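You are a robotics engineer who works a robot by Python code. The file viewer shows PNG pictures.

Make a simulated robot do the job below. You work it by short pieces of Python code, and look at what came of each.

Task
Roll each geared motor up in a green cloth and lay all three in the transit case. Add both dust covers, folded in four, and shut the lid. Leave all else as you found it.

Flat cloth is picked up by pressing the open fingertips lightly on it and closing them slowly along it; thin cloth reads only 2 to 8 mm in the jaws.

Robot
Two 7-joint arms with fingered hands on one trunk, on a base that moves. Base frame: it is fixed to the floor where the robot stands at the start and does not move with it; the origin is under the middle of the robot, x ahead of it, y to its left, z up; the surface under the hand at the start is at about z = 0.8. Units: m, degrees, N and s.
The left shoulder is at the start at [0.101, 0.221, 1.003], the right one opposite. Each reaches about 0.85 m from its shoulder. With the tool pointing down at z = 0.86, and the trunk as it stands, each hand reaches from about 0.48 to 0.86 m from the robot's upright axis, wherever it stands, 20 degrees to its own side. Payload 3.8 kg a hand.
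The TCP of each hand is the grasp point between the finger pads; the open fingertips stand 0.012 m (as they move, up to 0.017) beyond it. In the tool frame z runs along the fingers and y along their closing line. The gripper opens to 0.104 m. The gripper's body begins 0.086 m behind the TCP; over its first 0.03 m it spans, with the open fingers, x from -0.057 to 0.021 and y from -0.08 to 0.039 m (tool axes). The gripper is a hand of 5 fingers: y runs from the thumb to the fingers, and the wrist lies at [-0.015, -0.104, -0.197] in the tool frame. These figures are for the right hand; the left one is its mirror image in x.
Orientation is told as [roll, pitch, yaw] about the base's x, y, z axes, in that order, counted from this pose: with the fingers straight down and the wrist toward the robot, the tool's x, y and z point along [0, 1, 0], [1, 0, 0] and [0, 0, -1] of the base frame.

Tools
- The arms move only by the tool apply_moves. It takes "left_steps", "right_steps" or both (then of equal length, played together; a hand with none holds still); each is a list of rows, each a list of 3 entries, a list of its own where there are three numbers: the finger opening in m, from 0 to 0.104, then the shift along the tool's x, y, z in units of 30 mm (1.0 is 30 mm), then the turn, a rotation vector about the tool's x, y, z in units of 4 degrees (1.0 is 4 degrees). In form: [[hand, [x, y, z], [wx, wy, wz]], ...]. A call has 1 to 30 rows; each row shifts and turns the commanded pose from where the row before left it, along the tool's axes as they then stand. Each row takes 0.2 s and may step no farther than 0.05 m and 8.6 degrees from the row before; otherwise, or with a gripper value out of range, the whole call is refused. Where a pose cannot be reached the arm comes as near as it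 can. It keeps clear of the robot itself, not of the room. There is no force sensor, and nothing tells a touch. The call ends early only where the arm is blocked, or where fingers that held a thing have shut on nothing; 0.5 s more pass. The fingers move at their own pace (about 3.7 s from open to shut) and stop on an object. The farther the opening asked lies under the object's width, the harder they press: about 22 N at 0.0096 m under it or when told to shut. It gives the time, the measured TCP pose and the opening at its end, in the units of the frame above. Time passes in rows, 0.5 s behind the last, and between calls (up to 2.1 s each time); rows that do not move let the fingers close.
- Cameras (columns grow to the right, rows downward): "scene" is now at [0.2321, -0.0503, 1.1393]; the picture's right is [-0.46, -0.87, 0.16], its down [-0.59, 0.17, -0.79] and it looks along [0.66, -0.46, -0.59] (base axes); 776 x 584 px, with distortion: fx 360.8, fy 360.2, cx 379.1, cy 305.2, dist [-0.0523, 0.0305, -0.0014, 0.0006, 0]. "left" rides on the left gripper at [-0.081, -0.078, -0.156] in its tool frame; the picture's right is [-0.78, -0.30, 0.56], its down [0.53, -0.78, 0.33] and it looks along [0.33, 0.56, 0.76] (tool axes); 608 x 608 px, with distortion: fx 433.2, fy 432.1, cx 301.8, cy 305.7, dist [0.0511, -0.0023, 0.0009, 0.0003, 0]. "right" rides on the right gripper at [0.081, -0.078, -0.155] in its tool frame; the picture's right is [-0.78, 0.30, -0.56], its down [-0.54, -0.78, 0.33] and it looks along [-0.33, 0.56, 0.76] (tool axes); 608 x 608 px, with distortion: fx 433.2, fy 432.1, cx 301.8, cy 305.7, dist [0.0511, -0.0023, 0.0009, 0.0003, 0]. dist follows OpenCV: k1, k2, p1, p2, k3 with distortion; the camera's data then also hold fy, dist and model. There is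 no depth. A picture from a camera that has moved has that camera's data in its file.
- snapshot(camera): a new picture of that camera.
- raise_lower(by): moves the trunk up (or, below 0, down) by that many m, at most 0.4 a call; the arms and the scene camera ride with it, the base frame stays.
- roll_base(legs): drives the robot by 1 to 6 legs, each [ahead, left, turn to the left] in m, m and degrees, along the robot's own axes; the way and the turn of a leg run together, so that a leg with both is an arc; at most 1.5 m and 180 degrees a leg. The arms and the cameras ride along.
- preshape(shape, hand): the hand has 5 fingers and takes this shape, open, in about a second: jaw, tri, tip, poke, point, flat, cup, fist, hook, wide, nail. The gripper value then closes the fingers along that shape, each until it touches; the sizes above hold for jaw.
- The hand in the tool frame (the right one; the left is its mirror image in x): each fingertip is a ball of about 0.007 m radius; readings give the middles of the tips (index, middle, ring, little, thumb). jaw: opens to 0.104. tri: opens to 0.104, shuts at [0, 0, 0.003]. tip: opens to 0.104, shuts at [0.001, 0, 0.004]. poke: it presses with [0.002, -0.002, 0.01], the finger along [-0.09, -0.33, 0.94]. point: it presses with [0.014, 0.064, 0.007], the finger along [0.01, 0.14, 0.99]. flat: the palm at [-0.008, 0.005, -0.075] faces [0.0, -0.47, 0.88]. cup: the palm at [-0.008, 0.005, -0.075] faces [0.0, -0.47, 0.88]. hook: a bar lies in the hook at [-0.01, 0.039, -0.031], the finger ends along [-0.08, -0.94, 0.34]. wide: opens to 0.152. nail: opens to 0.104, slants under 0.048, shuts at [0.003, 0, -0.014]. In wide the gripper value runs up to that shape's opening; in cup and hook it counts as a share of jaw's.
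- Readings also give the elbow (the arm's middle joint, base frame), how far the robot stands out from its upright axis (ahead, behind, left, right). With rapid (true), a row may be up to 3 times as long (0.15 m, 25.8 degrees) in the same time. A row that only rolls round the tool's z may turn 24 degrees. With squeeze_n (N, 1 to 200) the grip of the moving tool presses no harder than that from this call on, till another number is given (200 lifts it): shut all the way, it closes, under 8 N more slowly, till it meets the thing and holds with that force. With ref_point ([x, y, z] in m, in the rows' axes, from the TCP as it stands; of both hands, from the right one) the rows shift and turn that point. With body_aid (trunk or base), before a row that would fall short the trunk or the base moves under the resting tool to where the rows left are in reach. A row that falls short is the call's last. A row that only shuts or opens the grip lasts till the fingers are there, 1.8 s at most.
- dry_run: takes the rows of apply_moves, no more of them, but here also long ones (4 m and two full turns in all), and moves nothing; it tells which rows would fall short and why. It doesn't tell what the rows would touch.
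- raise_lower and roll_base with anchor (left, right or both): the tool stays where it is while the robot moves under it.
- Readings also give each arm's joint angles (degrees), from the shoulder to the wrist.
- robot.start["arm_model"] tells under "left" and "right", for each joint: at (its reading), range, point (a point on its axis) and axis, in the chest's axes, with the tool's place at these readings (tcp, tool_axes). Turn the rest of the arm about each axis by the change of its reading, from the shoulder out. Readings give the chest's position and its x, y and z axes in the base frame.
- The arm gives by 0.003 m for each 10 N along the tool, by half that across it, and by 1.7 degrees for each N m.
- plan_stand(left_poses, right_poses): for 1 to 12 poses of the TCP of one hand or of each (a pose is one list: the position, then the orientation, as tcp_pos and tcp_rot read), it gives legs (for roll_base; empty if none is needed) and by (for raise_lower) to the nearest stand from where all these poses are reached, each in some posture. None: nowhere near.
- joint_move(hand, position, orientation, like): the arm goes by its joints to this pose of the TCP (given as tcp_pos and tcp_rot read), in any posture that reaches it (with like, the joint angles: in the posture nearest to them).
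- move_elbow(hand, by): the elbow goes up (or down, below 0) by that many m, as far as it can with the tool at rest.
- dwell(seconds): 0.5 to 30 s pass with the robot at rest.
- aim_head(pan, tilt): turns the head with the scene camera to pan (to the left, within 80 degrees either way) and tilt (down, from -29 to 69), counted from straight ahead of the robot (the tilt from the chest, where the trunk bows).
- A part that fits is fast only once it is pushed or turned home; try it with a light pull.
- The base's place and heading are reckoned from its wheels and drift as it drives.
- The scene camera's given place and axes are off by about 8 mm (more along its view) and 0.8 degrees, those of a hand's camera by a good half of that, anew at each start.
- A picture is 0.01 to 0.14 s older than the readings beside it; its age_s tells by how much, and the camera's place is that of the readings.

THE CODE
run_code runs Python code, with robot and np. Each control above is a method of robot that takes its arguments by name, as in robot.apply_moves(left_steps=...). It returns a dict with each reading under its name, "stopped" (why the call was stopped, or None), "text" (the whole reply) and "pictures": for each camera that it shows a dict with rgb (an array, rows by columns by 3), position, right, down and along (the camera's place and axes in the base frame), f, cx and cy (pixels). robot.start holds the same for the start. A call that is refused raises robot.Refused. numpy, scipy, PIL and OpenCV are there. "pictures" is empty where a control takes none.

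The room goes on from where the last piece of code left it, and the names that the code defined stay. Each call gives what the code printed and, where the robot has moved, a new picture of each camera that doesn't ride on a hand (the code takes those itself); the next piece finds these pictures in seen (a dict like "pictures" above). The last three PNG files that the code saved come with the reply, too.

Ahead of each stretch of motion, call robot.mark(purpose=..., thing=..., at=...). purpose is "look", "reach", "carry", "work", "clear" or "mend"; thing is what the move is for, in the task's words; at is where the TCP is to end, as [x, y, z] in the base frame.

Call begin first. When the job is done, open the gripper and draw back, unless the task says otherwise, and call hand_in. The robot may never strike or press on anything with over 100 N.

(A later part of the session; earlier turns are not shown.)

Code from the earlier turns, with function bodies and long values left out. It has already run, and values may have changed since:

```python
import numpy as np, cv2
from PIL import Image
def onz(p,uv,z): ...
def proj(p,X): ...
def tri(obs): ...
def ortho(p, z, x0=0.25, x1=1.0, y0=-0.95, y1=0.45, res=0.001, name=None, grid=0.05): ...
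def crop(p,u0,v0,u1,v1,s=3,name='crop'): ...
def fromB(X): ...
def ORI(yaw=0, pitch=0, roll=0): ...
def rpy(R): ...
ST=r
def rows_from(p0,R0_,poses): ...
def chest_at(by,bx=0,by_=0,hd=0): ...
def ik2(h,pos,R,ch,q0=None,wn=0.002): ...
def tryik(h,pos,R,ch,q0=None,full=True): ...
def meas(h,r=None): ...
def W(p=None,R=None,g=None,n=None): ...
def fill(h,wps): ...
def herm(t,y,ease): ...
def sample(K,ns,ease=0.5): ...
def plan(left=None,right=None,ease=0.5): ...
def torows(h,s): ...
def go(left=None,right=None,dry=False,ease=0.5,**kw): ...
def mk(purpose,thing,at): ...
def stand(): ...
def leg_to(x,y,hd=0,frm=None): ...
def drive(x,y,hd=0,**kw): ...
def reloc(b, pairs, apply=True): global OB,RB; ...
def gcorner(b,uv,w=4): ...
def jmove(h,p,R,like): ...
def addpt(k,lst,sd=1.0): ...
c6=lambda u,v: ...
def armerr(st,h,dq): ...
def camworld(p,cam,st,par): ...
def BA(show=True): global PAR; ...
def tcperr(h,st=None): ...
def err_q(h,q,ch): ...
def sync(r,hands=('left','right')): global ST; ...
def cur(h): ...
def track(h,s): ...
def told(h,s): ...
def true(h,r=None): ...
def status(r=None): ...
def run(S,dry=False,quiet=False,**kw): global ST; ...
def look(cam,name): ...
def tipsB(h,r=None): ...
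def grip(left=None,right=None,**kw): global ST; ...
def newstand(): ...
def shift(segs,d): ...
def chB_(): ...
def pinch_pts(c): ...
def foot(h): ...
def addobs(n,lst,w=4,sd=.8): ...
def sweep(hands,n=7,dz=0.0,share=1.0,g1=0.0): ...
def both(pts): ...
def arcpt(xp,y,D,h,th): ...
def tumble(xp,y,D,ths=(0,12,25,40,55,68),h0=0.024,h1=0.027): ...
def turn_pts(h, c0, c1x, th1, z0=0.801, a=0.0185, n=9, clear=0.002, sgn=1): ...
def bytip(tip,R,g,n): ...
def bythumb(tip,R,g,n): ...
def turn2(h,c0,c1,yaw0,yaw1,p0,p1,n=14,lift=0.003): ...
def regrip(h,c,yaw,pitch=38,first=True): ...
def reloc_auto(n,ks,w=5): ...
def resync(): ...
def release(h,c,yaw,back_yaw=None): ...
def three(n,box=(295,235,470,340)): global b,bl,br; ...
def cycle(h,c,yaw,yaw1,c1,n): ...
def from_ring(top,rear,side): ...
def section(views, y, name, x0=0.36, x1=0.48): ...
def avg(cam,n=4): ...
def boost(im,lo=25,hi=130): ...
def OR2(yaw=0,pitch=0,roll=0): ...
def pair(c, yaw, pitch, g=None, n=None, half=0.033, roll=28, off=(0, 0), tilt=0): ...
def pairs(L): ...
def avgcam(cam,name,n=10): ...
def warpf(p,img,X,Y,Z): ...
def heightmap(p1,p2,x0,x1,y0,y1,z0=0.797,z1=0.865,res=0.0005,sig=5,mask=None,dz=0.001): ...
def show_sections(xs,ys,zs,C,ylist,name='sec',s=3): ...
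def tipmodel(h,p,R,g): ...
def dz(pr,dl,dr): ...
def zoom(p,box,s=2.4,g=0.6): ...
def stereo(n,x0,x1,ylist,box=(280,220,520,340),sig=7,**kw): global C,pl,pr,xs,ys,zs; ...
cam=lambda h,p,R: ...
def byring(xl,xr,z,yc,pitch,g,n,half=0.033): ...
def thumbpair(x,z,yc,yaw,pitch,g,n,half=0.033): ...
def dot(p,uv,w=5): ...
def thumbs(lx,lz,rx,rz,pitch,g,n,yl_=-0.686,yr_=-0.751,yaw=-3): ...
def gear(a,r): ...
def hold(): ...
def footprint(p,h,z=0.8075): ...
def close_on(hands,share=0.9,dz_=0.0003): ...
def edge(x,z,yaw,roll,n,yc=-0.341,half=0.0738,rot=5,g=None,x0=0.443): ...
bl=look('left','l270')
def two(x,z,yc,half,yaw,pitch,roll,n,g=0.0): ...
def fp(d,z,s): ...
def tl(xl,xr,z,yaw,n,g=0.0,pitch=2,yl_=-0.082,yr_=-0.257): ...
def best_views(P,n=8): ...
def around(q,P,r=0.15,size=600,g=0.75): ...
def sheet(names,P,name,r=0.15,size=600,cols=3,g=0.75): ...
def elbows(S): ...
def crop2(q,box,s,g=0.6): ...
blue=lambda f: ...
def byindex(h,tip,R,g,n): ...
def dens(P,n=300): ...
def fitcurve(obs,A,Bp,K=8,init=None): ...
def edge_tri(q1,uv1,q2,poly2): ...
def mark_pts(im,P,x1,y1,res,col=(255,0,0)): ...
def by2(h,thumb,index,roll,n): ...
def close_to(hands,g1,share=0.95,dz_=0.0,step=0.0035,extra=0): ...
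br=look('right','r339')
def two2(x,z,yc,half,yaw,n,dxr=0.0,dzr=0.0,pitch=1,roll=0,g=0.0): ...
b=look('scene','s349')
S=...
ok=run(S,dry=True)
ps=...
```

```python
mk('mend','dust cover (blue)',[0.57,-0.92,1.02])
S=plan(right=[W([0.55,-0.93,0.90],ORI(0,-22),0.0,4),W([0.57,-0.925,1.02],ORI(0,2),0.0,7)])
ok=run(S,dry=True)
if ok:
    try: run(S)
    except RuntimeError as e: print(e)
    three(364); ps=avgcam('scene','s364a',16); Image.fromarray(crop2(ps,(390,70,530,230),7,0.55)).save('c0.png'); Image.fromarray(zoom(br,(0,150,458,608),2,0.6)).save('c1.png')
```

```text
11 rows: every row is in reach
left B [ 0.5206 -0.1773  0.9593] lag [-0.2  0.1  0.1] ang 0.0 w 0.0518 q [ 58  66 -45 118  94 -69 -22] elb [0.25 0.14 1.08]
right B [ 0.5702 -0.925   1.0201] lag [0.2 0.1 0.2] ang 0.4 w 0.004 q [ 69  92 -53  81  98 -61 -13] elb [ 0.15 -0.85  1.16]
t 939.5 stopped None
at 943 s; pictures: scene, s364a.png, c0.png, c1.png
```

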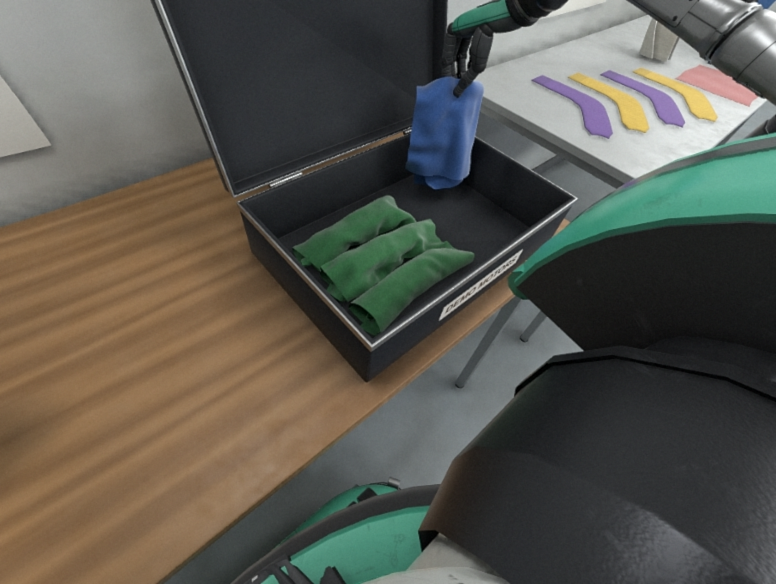

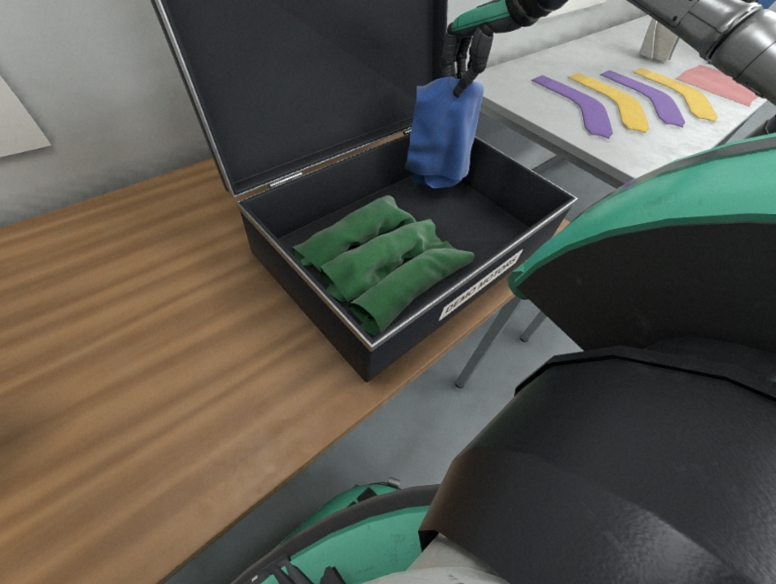

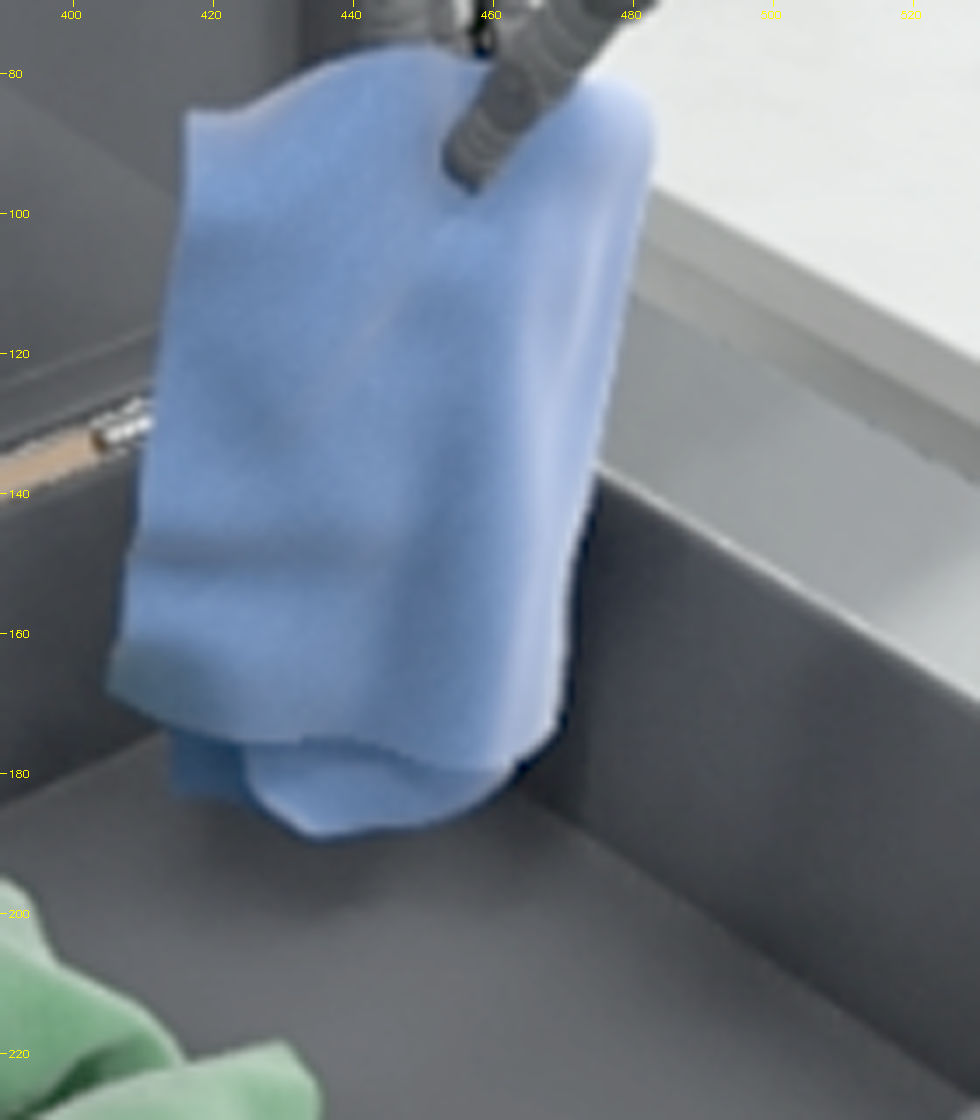

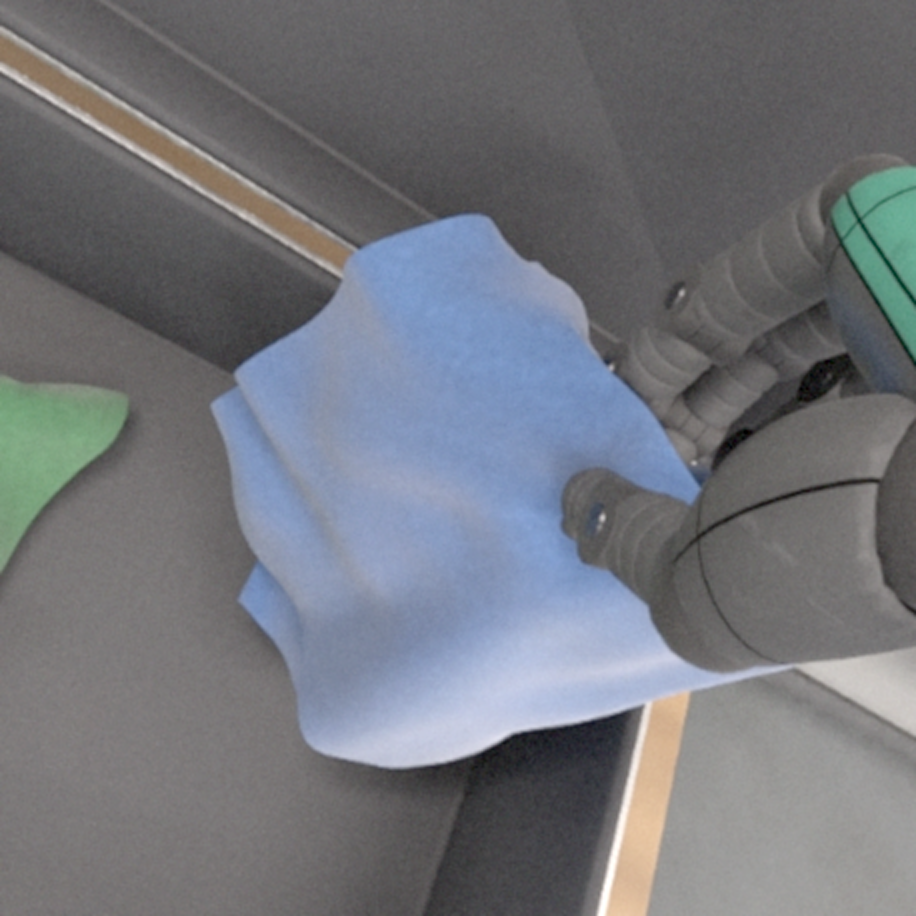

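```python
mk('mend','dust cover (blue)',[0.55,-0.41,1.14])
L=[(W([0.52,-0.17,0.965],ORI(-55,1,-8),0.05,6),W([0.555,-0.89,1.125],ORI(3,2),0.0,6)),
   (W([0.53,-0.17,0.98],ORI(-28,0,-35),0.045,10),W([0.55,-0.65,1.14],ORI(22,2),0.0,10)),
   (W([0.55,-0.20,1.0],ORI(0,0,-62),0.04,12),W([0.55,-0.41,1.14],ORI(42,2),0.0,12))]
S=plan(**pairs(L)); ok=run(S,dry=True); elbows(S)
if ok:
    try: run(S)
    except RuntimeError as e: print(e)
    r=robot.aim_head(pan=0,tilt=48); sync(r)
    three(365); crop(b,280,0,580,300,3,'c0')
```

```text
28 rows: every row is in reach
left elbow zmin 1.08 end [0.18 0.17 1.11] margin 20.0 j 3 qend [ 39.  82. -43. 124. 107. -20.  41.]
right elbow zmin 1.15 end [ 0.36 -0.75  1.16] margin 27.0 j 5 qend [ 94.  43. -54. 111.  83. -86.  24.]
left B [ 0.5491 -0.1994  0.9998] lag [-1.   0.5 -0.1] ang 0.4 w 0.0413 q [ 39  82 -42 124 109 -20  39] elb [0.17 0.17 1.12]
right B [ 0.5505 -0.4092  1.1402] lag [0.5 0.7 0.2] ang 0.4 w 0.0017 q [ 94  44 -55 110  83 -86  23] elb [ 0.35 -0.75  1.16]
t 948.6 stopped None
at 952 s; pictures: scene, s365.png, c1.png, c0.png
```

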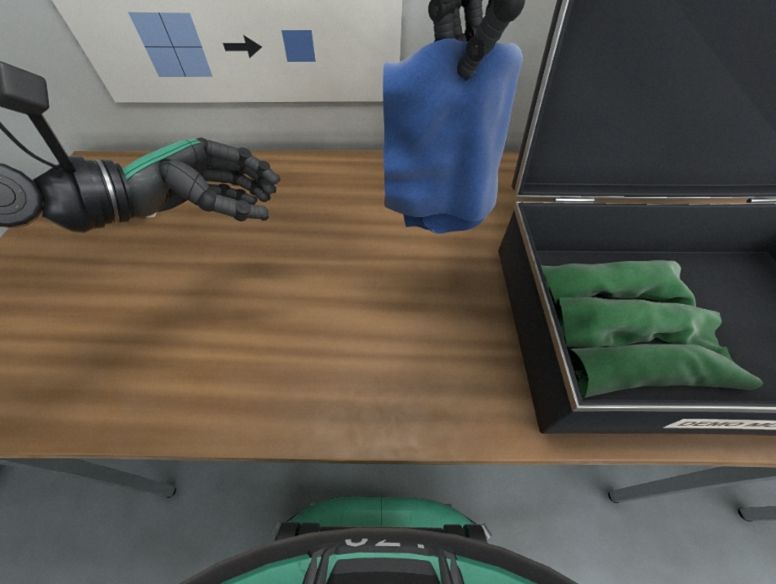

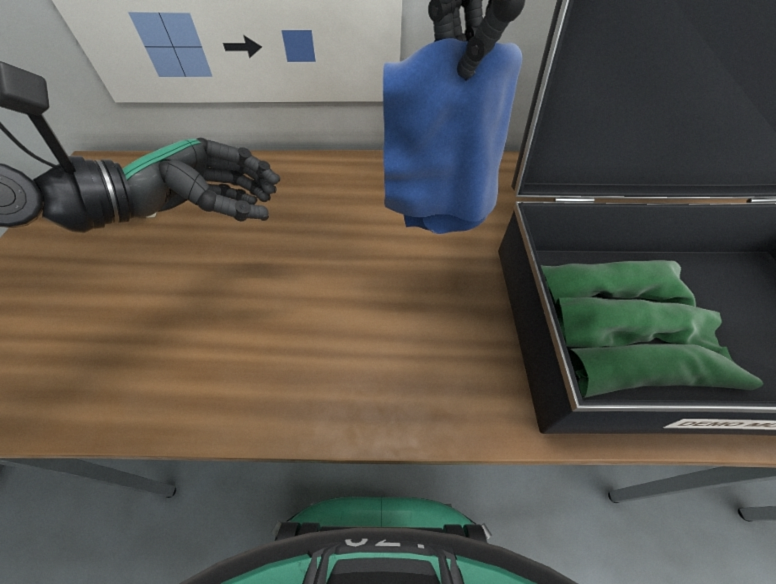

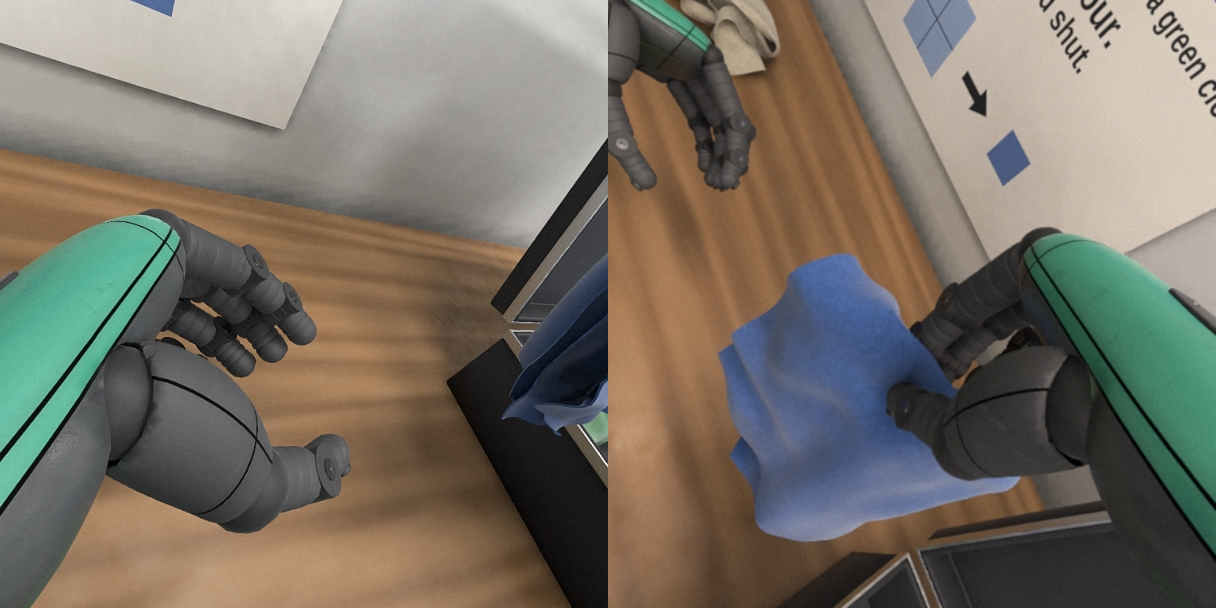

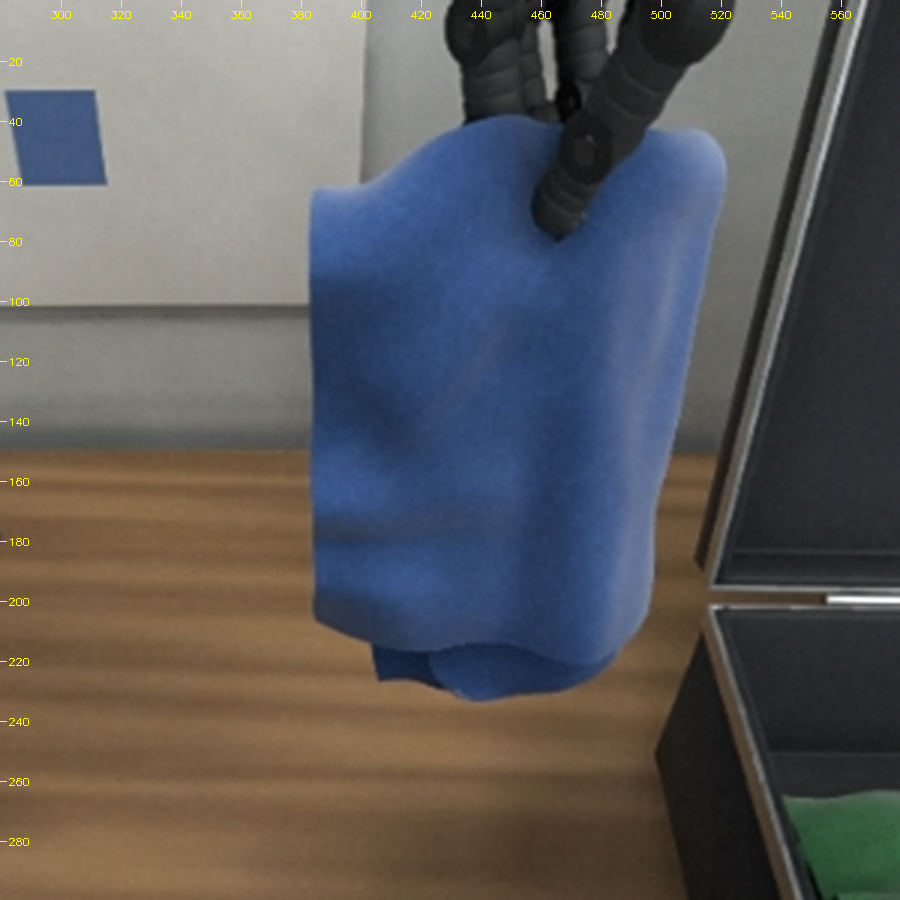

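```python
three(366); pl=avgcam('left','l366a',8)
X,e=tri([(b,(385,206)),(br,(111,353))]); print(X,e,proj(pl,X))
X2,e=tri([(b,(405,226)),(br,(123,456))]); print(X2,e,proj(pl,X2))
print(tri([(b,(384,180)),(br,(124,336))]), tri([(b,(384,63)),(br,(243,254))]))
print(edge_tri(b,(403,214),br,[(111,353),(117,380),(124,415),(138,440),(150,480),(153,525)]))
Image.fromarray(crop2(pl,(480,240,608,450),5,0.5)).save('c0.png')
```

```text
[ 0.5231 -0.3414  1.0077] [array([-1.7, -0.8]), array([-0.1,  3.3])] [555.20911736 412.0172161 ]
[ 0.521  -0.3843  0.9762] [array([14.6,  1.8]), array([ -5.2, -26.1])] [554.54547317 432.71360394]
(array([ 0.5226, -0.3408,  1.042 ]), [array([-1.1, -0.5]), array([-0. ,  2.2])]) (array([ 0.5521, -0.3409,  1.1392]), [array([0.1, 0.1]), array([ 0. , -0.3])])
(array([ 0.5236, -0.364 ,  0.9948]), np.float64(0.1))
at 953 s; pictures: c1.png, l366a.png, c0.png
```

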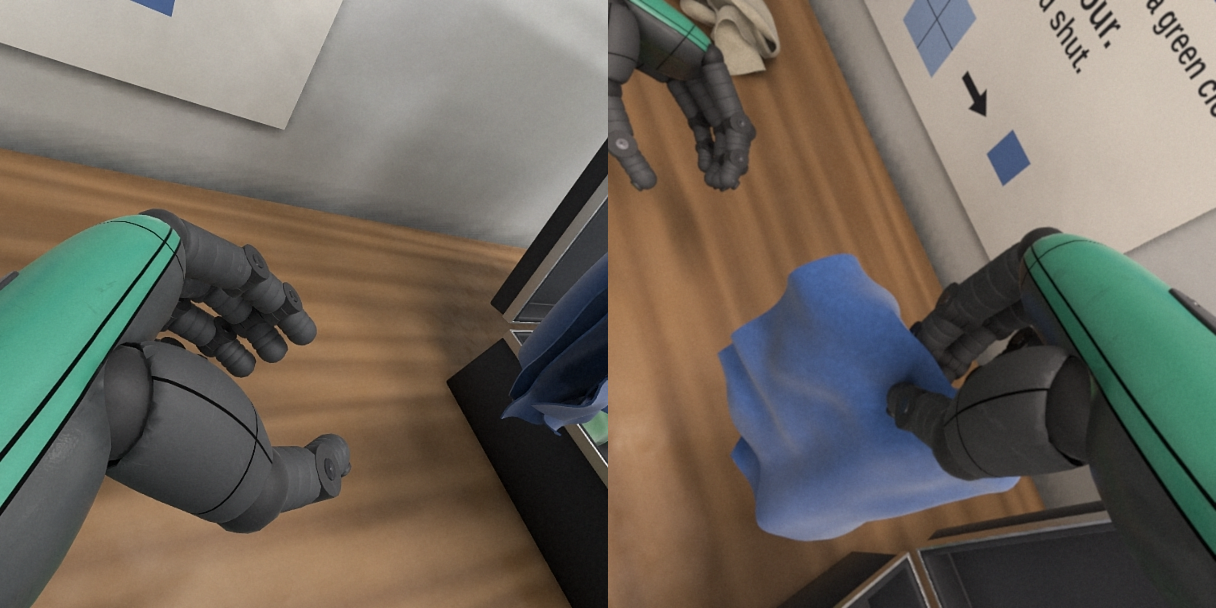

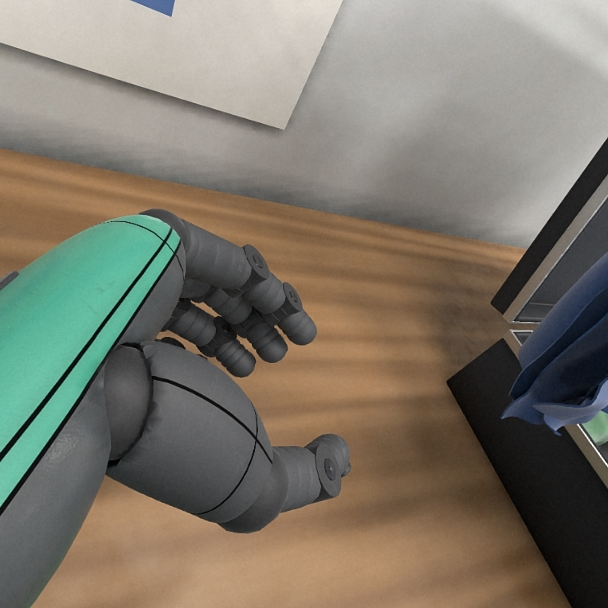

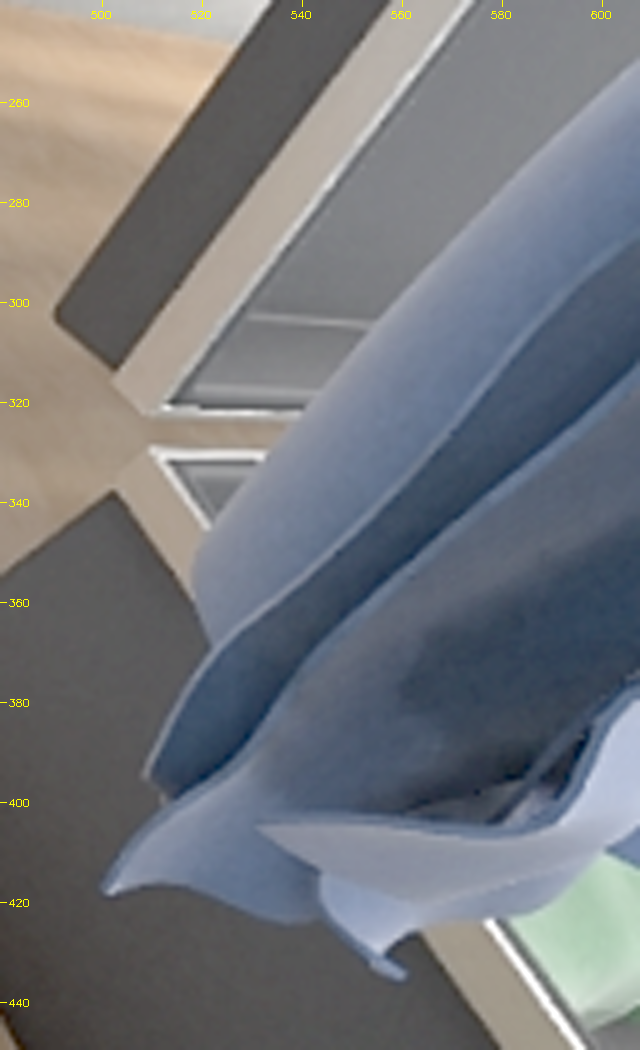

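```python
c1=tri([(b,(385,206)),(pl,(532,404))]); c4=tri([(b,(405,226)),(pl,(501,418))]); print(c1,c4)
print(tri([(b,(385,206)),(pl,(532,404)),(br,(111,353))]))
print('c3',tri([(b,(434,231)),(pl,(560,436))]), tri([(br,(123,456)),(pl,(560,436))]))
for v in (195,185,175): print(edge_tri(b,(384.3,v),pl,[(532,404),(555,403),(580,406),(594,398),(601,383),(608,376)]))
for t in (0.97,0.99,1.01): print('C2?',t,onz(pl,(509,395),t).round(3),proj(b,onz(pl,(509,395),t)).round())
```

```text
(array([ 0.5326, -0.3433,  0.9982]), [array([-0.1,  0.2]), array([ 0.1, -0.4])]) (array([ 0.5405, -0.3685,  0.9597]), [array([-0.1,  0.3]), array([ 0.2, -0.6])])
(array([ 0.5291, -0.3402,  1.0005]), [array([-2.8,  0.7]), array([3.9, 3.9]), array([6.1, 2.1])])
c3 (array([ 0.5212, -0.4017,  0.9693]), [array([-0.4,  1.1]), array([ 0.7, -1.9])]) (array([ 0.5206, -0.4014,  0.9684]), [array([-0.3,  0.1]), array([-0.1, -0.3])])
(array([ 0.5198, -0.3424,  1.0244]), np.float64(0.0))
(array([ 0.5241, -0.3423,  1.0341]), np.float64(0.1))
(array([ 0.527 , -0.3418,  1.0419]), np.float64(7.7))
C2? 0.97 [ 0.551 -0.374  0.97 ] [410. 214.]
C2? 0.99 [ 0.542 -0.342  0.99 ] [383. 206.]
C2? 1.01 [ 0.534 -0.309  1.01 ] [355. 197.]
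at 953 s; pictures: none, as the robot has not moved
```

```python
mk('mend','dust cover (blue)',[0.523,-0.356,1.0135])
Rl=ORI(0,0,-64)
S=plan(left=[W([0.528,-0.28,1.018],Rl,0.03,4),W([0.523,-0.325,1.017],Rl,0.026,4)])
ok=run(S,dry=True)
if ok:
    run(S); three(367); Image.fromarray(np.hstack([crop2(bl,(230,250,480,500),3,0.5),crop2(b,(320,140,445,265),6)])).save('c0.png'); print(tipsB('left').round(4))
```

```text
8 rows: every row is in reach
left B [ 0.5248 -0.3255  1.0169] lag [ 1.8 -0.5  0. ] ang 0.6 w 0.0254 q [ 44  62 -46 133  51 -33  93] elb [0.23 0.13 1.04]
right B [ 0.5506 -0.4096  1.14  ] lag [0. 0. 0.] ang 0.1 w 0.0017 q [ 94  44 -54 110  83 -86  23] elb [ 0.35 -0.75  1.16]
t 954.7 stopped None
[[ 0.5431 -0.3311  1.0205]
 [ 0.5448 -0.324   1.0053]
 [ 0.5451 -0.3138  0.9926]
 [ 0.5473 -0.2956  0.9846]
 [ 0.5072 -0.329   1.0155]]
at 955 s; pictures: scene, s367.png, c1.png, c0.png
```

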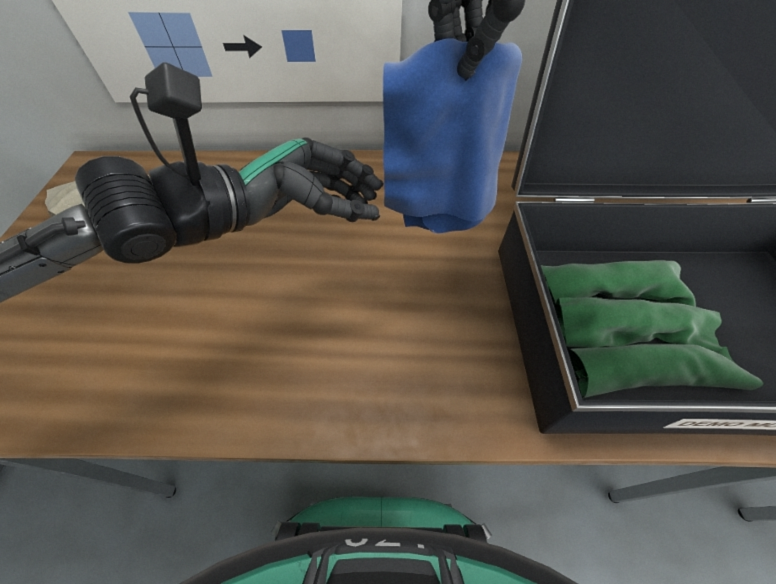

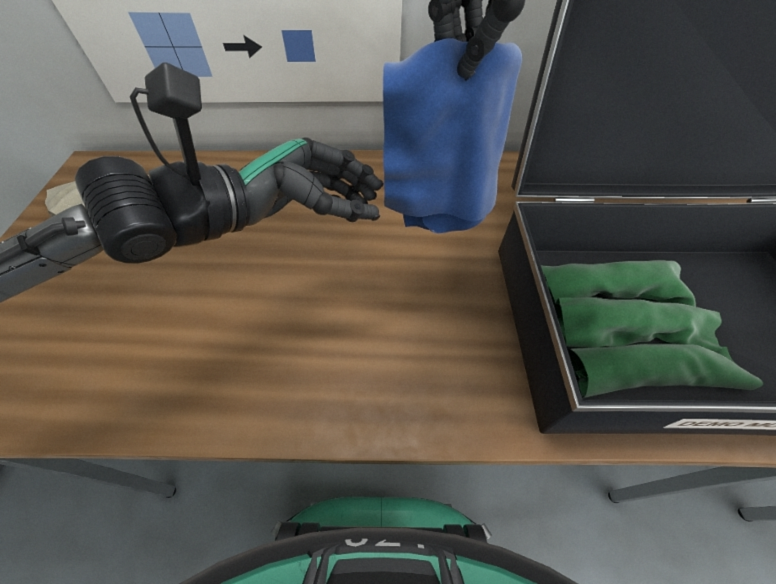

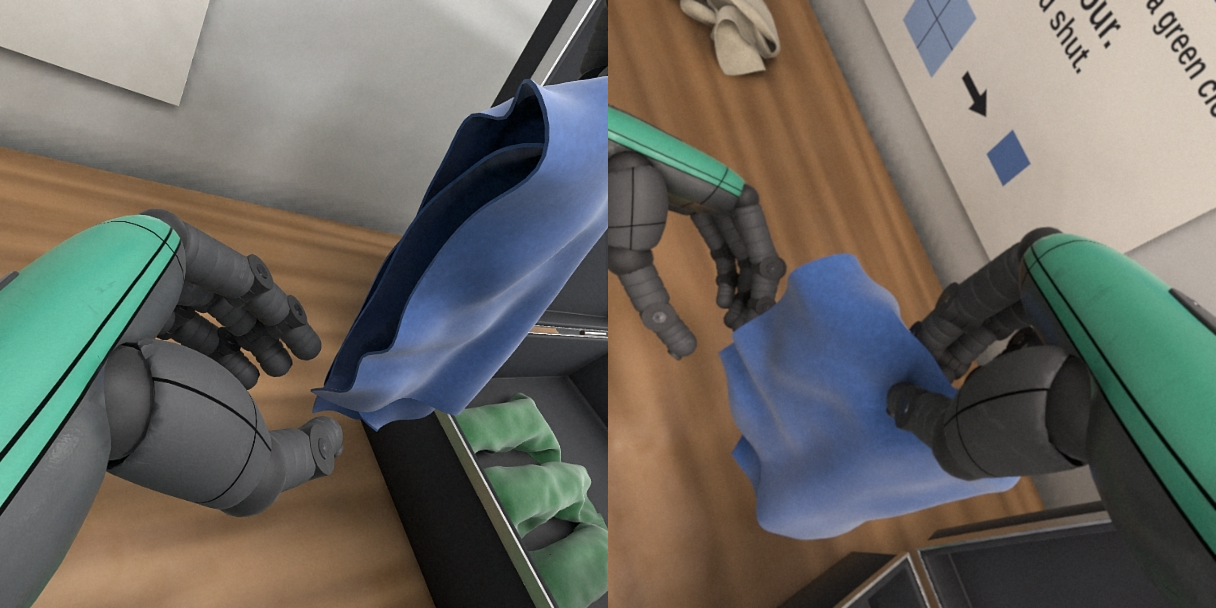

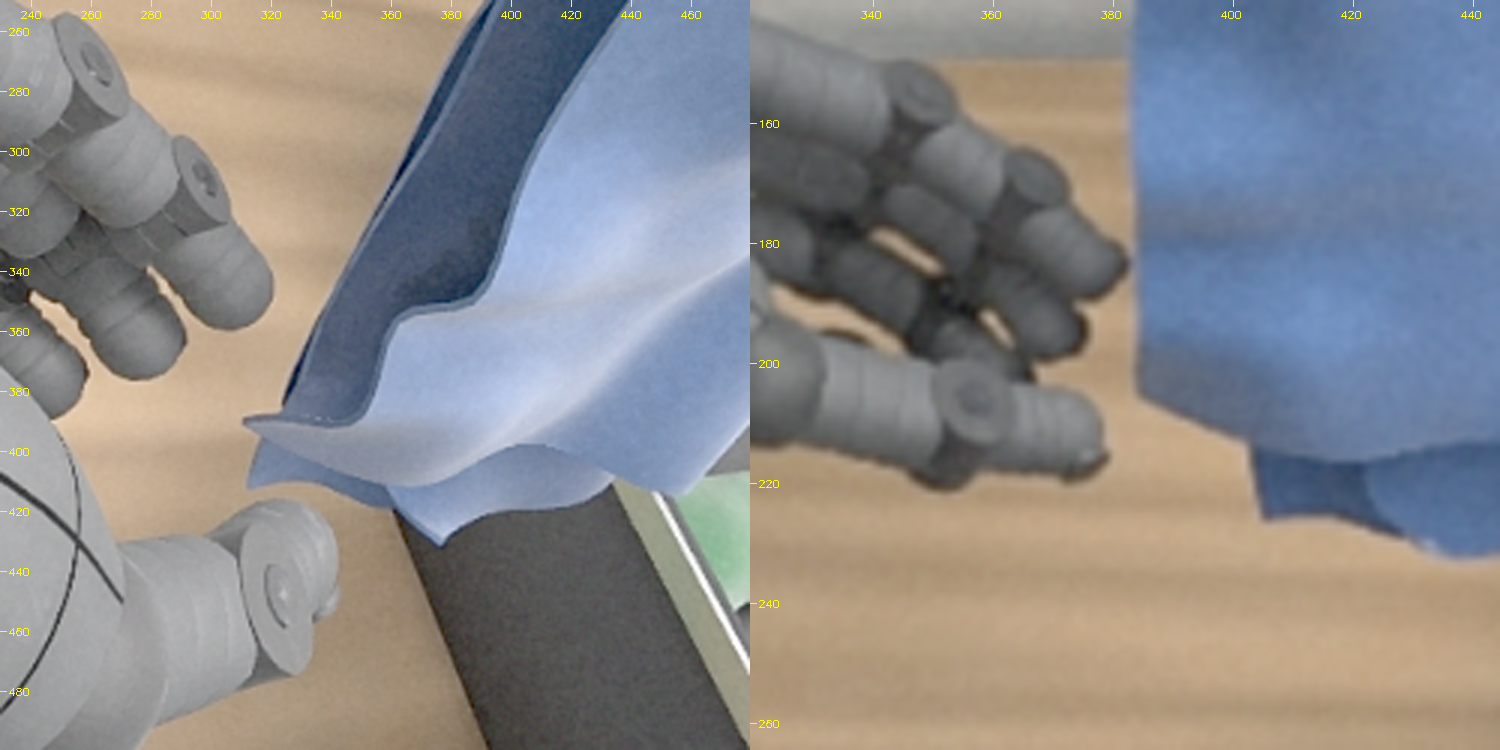

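```python
print(tri([(b,(384.3,205.5)),(bl,(311,390))]),tri([(pl,(532,404)),(bl,(311,390))]))
print('c4',tri([(b,(405,226)),(bl,(312,412))]))
sceneedge=[(384.3,205),(384.3,190),(384.2,175),(384,150),(383.5,120)]
for uv in [(330,392),(348,390),(356,370),(362,355),(388,350)]: print(uv,edge_tri(bl,uv,b,sceneedge))
for uv in [(326,385),(338,355),(360,320)]: print('c4edge',uv,edge_tri(bl,uv,pl,[(501,418),(512,402),(528,392),(540,372),(565,350),(590,328),(608,312)]))
```

```text
(array([ 0.5346, -0.3426,  0.9976]), [array([ 0., -0.]), array([-0.1,  0.1])]) (array([ 0.5324, -0.3402,  1.0003]), [array([-0. , -1.4]), array([-0.2,  1.7])])
c4 (array([ 0.5418, -0.3686,  0.9587]), [array([-0.2,  0.3]), array([ 0.4, -0.6])])
(330, 392) (array([ 0.5265, -0.3426,  1.0102]), np.float64(0.4))
(348, 390) (array([ 0.521 , -0.3425,  1.0218]), np.float64(0.4))
(356, 370) (array([ 0.5251, -0.3423,  1.0312]), np.float64(0.1))
(362, 355) (array([ 0.528 , -0.3422,  1.0378]), np.float64(0.3))
(388, 350) (array([ 0.5214, -0.342 ,  1.0514]), np.float64(0.1))
c4edge (326, 385) (array([ 0.5429, -0.3615,  0.9867]), np.float64(0.0))
c4edge (338, 355) (array([ 0.5493, -0.36  ,  1.0055]), np.float64(0.2))
c4edge (360, 320) (array([ 0.5514, -0.3569,  1.0316]), np.float64(0.2))
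at 955 s; pictures: none, as the robot has not moved
```

```python
S=plan(left=[W([0.522,-0.357,1.0135],Rl,0.025,4)])
p=np.array([0.524,-0.357,1.0135])
S['left']+=[(p,Rl,g) for g in (0.018,0.012,0.005,0.0,0.0)]
try: run(S)
except RuntimeError as e: print(e)
three(368); Image.fromarray(np.hstack([crop2(bl,(230,250,480,500),3,0.5),crop2(b,(340,140,465,265),6)])).save('c0.png'); print(np.array(ST['left_fingertips']).round(4))
```

```text
left B [ 0.5256 -0.3571  1.0129] lag [ 1.5 -0.1 -0.6] ang 0.6 w 0.0033 q [ 44  54 -48 132  44 -38  96] elb [0.25 0.1  1.01]
right B [ 0.5506 -0.4097  1.14  ] lag [ 0.  -0.1  0. ] ang 0.1 w 0.0017 q [ 94  44 -54 110  83 -86  23] elb [ 0.35 -0.75  1.16]
t 958.2 stopped None
[[-0.0071  0.0092  0.0043]
 [ 0.0116  0.007   0.0025]
 [ 0.0268  0.0047  0.0009]
 [ 0.042   0.0071 -0.0115]
 [ 0.0003 -0.0017  0.    ]]
at 959 s; pictures: scene, s368.png, c1.png, c0.png
```

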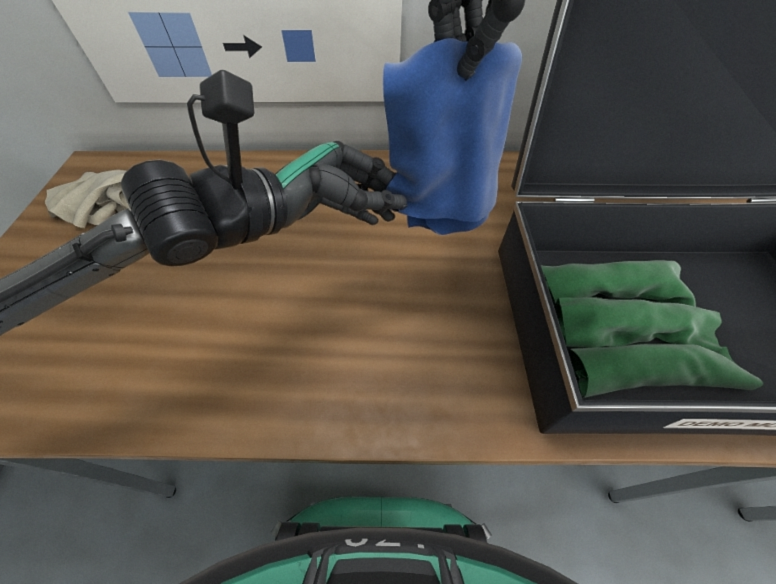

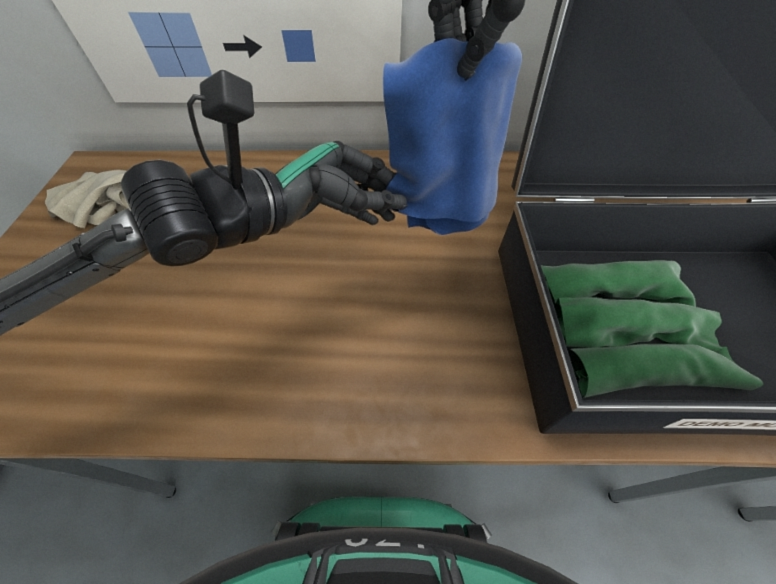

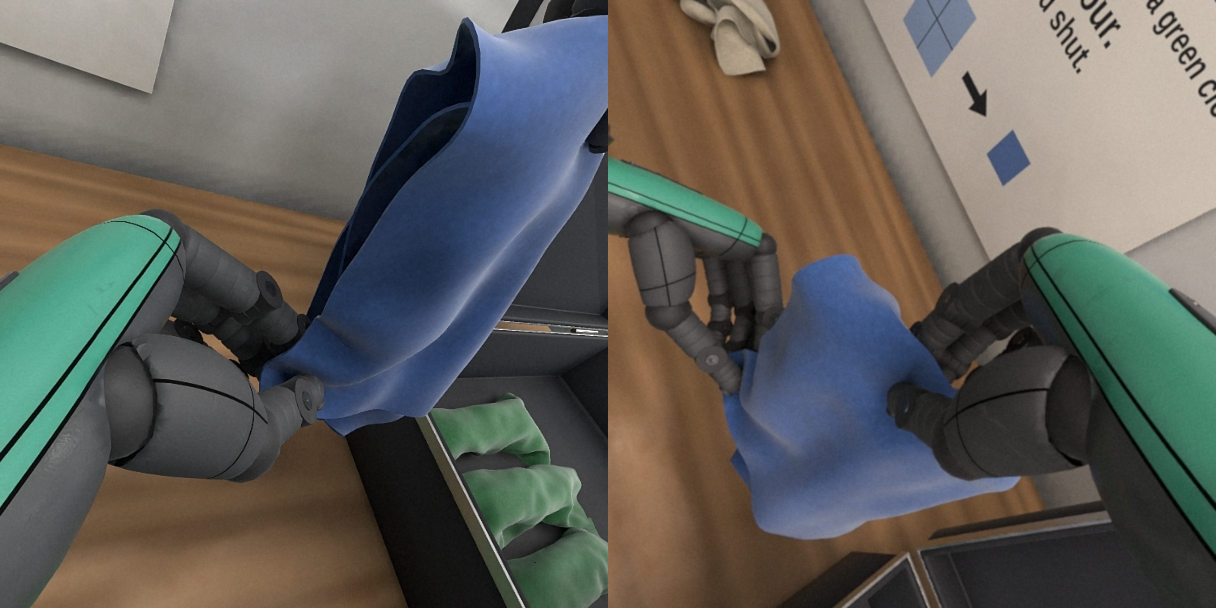

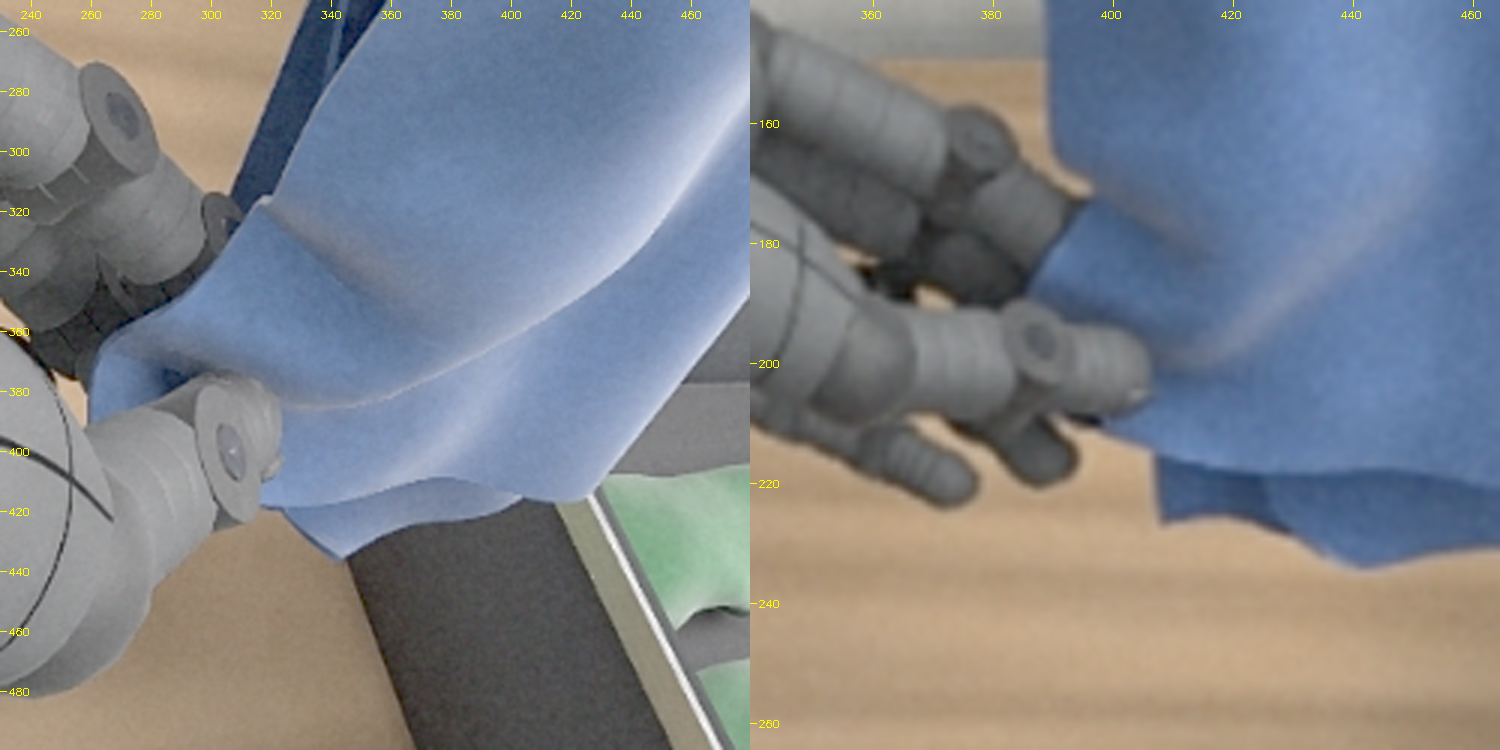

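```python
status()
three(369,(250,0,600,420))
Image.fromarray(b['rgb']).save('c2.png')
```

```text
left B [ 0.5256 -0.3571  1.0129] lag [ 1.5 -0.1 -0.6] ang 0.6 w 0.0033 q [ 44  54 -48 132  44 -38  96] elb [0.25 0.1  1.01]
right B [ 0.5506 -0.4097  1.14  ] lag [ 0.  -0.1  0. ] ang 0.1 w 0.0017 q [ 94  44 -54 110  83 -86  23] elb [ 0.35 -0.75  1.16]
t 958.2 stopped None
at 959 s; pictures: s369.png, c1.png, c2.png
```

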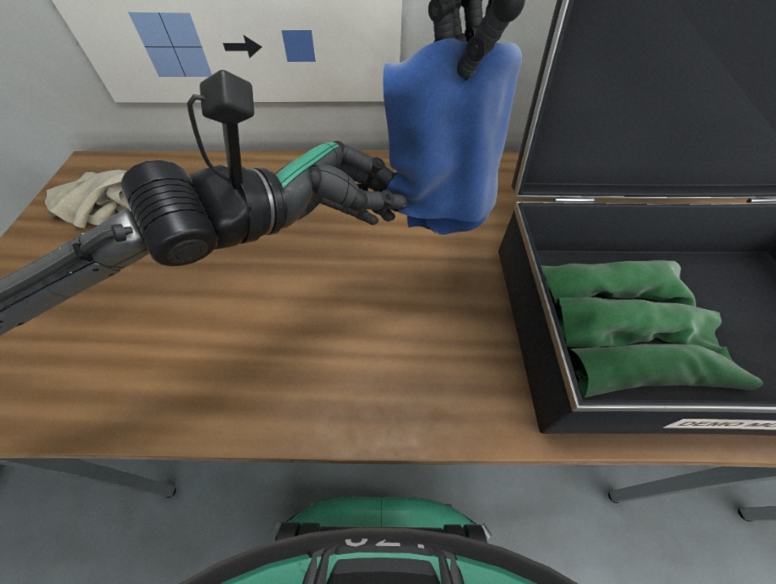

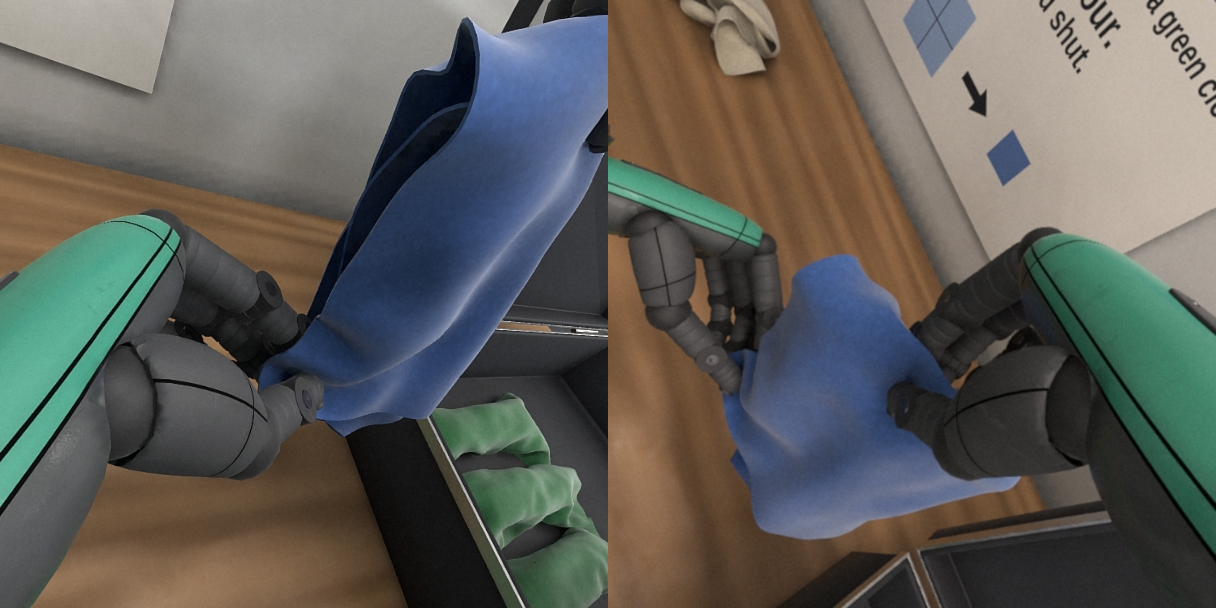

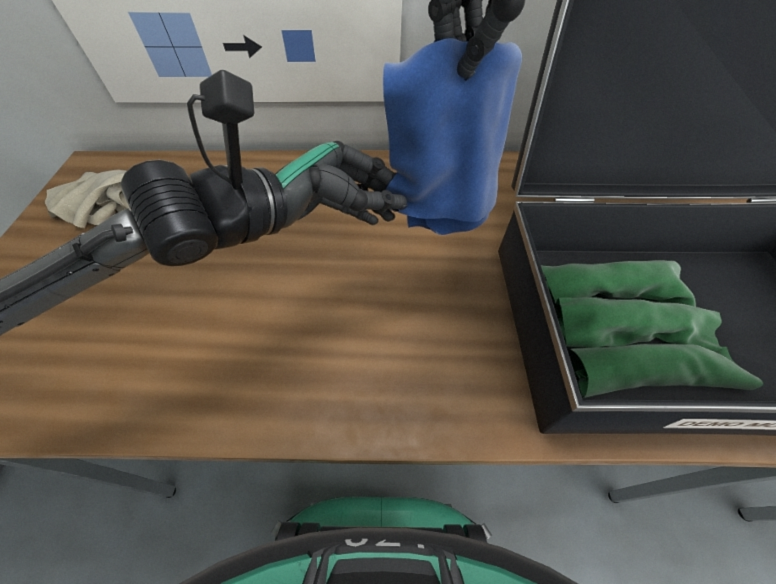

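```python
ch=chB_()
for z in (1.26,1.30,1.34):
    for roll in (-60,-40,-20,0):
        for pitch in (0,20):
            print(z,roll,pitch,tryik('left',[0.53,-0.24,z],ORI(0,pitch,roll),ch,ST['left_joint angles']))
for z in (0.90,0.95,1.0):
    for roll in (45,65,80):
        print('R',z,roll,tryik('right',[0.53,-0.27,z],ORI(0,0,roll),ch,ST['right_joint angles']))
```

```text
1.26 -60 0 OK  m 24 q[ 82  66 -36 120  98 -61  78] elb[0.26 0.14 1.14]
1.26 -60 20 OK  m  9 q[ 85  71 -40 135  70 -59 105] elb[0.24 0.15 1.15]
1.26 -40 0 OK  m 30 q[110  60 -59 114  98 -75  74] elb[0.28 0.12 1.21]
1.26 -40 20 OK  m 14 q[109  65 -59 130  75 -72  92] elb[0.26 0.13 1.2 ]
1.26 -20 0 OK  m 27 q[127  51 -73 107  96 -88  68] elb[0.3  0.09 1.26]
1.26 -20 20 OK  m 20 q[115  54 -60 124  73 -89  79] elb[0.3  0.1  1.23]
1.26 0 0 OK  m 18 q[138  40 -85 101  94 -97  61] elb[0.31 0.05 1.31]
1.26 0 20 OK  m 21 q[132  47 -77 119  75 -94  70] elb[0.3  0.07 1.28]
1.3 -60 0 OK  m 29 q[ 92  63 -41 115 100 -65  79] elb[0.28 0.13 1.16]
1.3 -60 20 OK  m 14 q[ 97  68 -46 130  75 -62 103] elb[0.25 0.14 1.17]
1.3 -40 0 OK  m 35 q[114  56 -57 107  99 -80  73] elb[0.3  0.11 1.22]
1.3 -40 20 OK  m 20 q[115  61 -59 124  79 -75  90] elb[0.27 0.12 1.22]
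1.3 -20 0 OK  m 24 q[131  47 -73 100  99 -91  66] elb[0.3  0.07 1.28]
1.3 -20 20 OK  m 26 q[128  53 -69 118  80 -86  78] elb[0.29 0.1  1.26]
1.3 0 0 OK  m 16 q[142  37 -84  94  97 -99  58] elb[0.3  0.03 1.33]
1.3 0 20 OK  m 18 q[133  44 -73 113  76 -97  66] elb[0.31 0.06 1.3 ]
1.34 -60 0 OK  m 35 q[101  59 -44 109 102 -69  79] elb[0.29 0.12 1.19]
1.34 -60 20 OK  m 20 q[105  64 -48 124  79 -66 102] elb[0.27 0.13 1.19]
1.34 -40 0 OK  m 32 q[122  52 -61 100 102 -83  71] elb[0.3  0.1  1.25]
1.34 -40 20 OK  m 27 q[121  57 -59 117  82 -79  87] elb[0.28 0.11 1.24]
1.34 -20 0 OK  m 21 q[135  43 -73  92 100 -94  63] elb[0.3  0.06 1.3 ]
1.34 -20 20 OK  m 26 q[132  49 -68 110  82 -89  74] elb[0.29 0.08 1.28]
1.34 0 0 OK  m 13 q[ 145   33  -84   85   98 -102   53] elb[0.3  0.01 1.35]
1.34 0 20 OK  m 19 q[141  41 -77 105  81 -96  62] elb[0.29 0.05 1.32]
R 0.9 45 OK  m 22 q[ 48  37 -63 122  25 -54  93] elb[ 0.3  -0.72  0.97]
R 0.9 65 OK  m 25 q[ 32  39 -54 119  25 -30  93] elb[ 0.24 -0.73  0.94]
R 0.9 80 OK  m 31 q[ 17  31 -41 113  50 -17  63] elb[ 0.19 -0.7   0.9 ]
R 0.95 45 OK  m 19 q[ 52  36 -59 125  31 -61  92] elb[ 0.31 -0.72  0.99]
R 0.95 65 OK  m 20 q[ 38  41 -53 124  28 -36  97] elb[ 0.26 -0.73  0.96]
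R 0.95 80 OK  m 25 q[ 17  29 -37 119  45 -25  70] elb[ 0.19 -0.69  0.9 ]
R 1.0 45 OK  m 17 q[ 62  37 -61 127  39 -64  96] elb[ 0.34 -0.72  1.02]
R 1.0 65 OK  m 17 q[ 44  41 -51 127  33 -43  98] elb[ 0.28 -0.73  0.97]
R 1.0 80 OK  m 20 q[ 22  30 -36 124  41 -32  80] elb[ 0.21 -0.69  0.91]
at 959 s; pictures: none, as the robot has not moved
```

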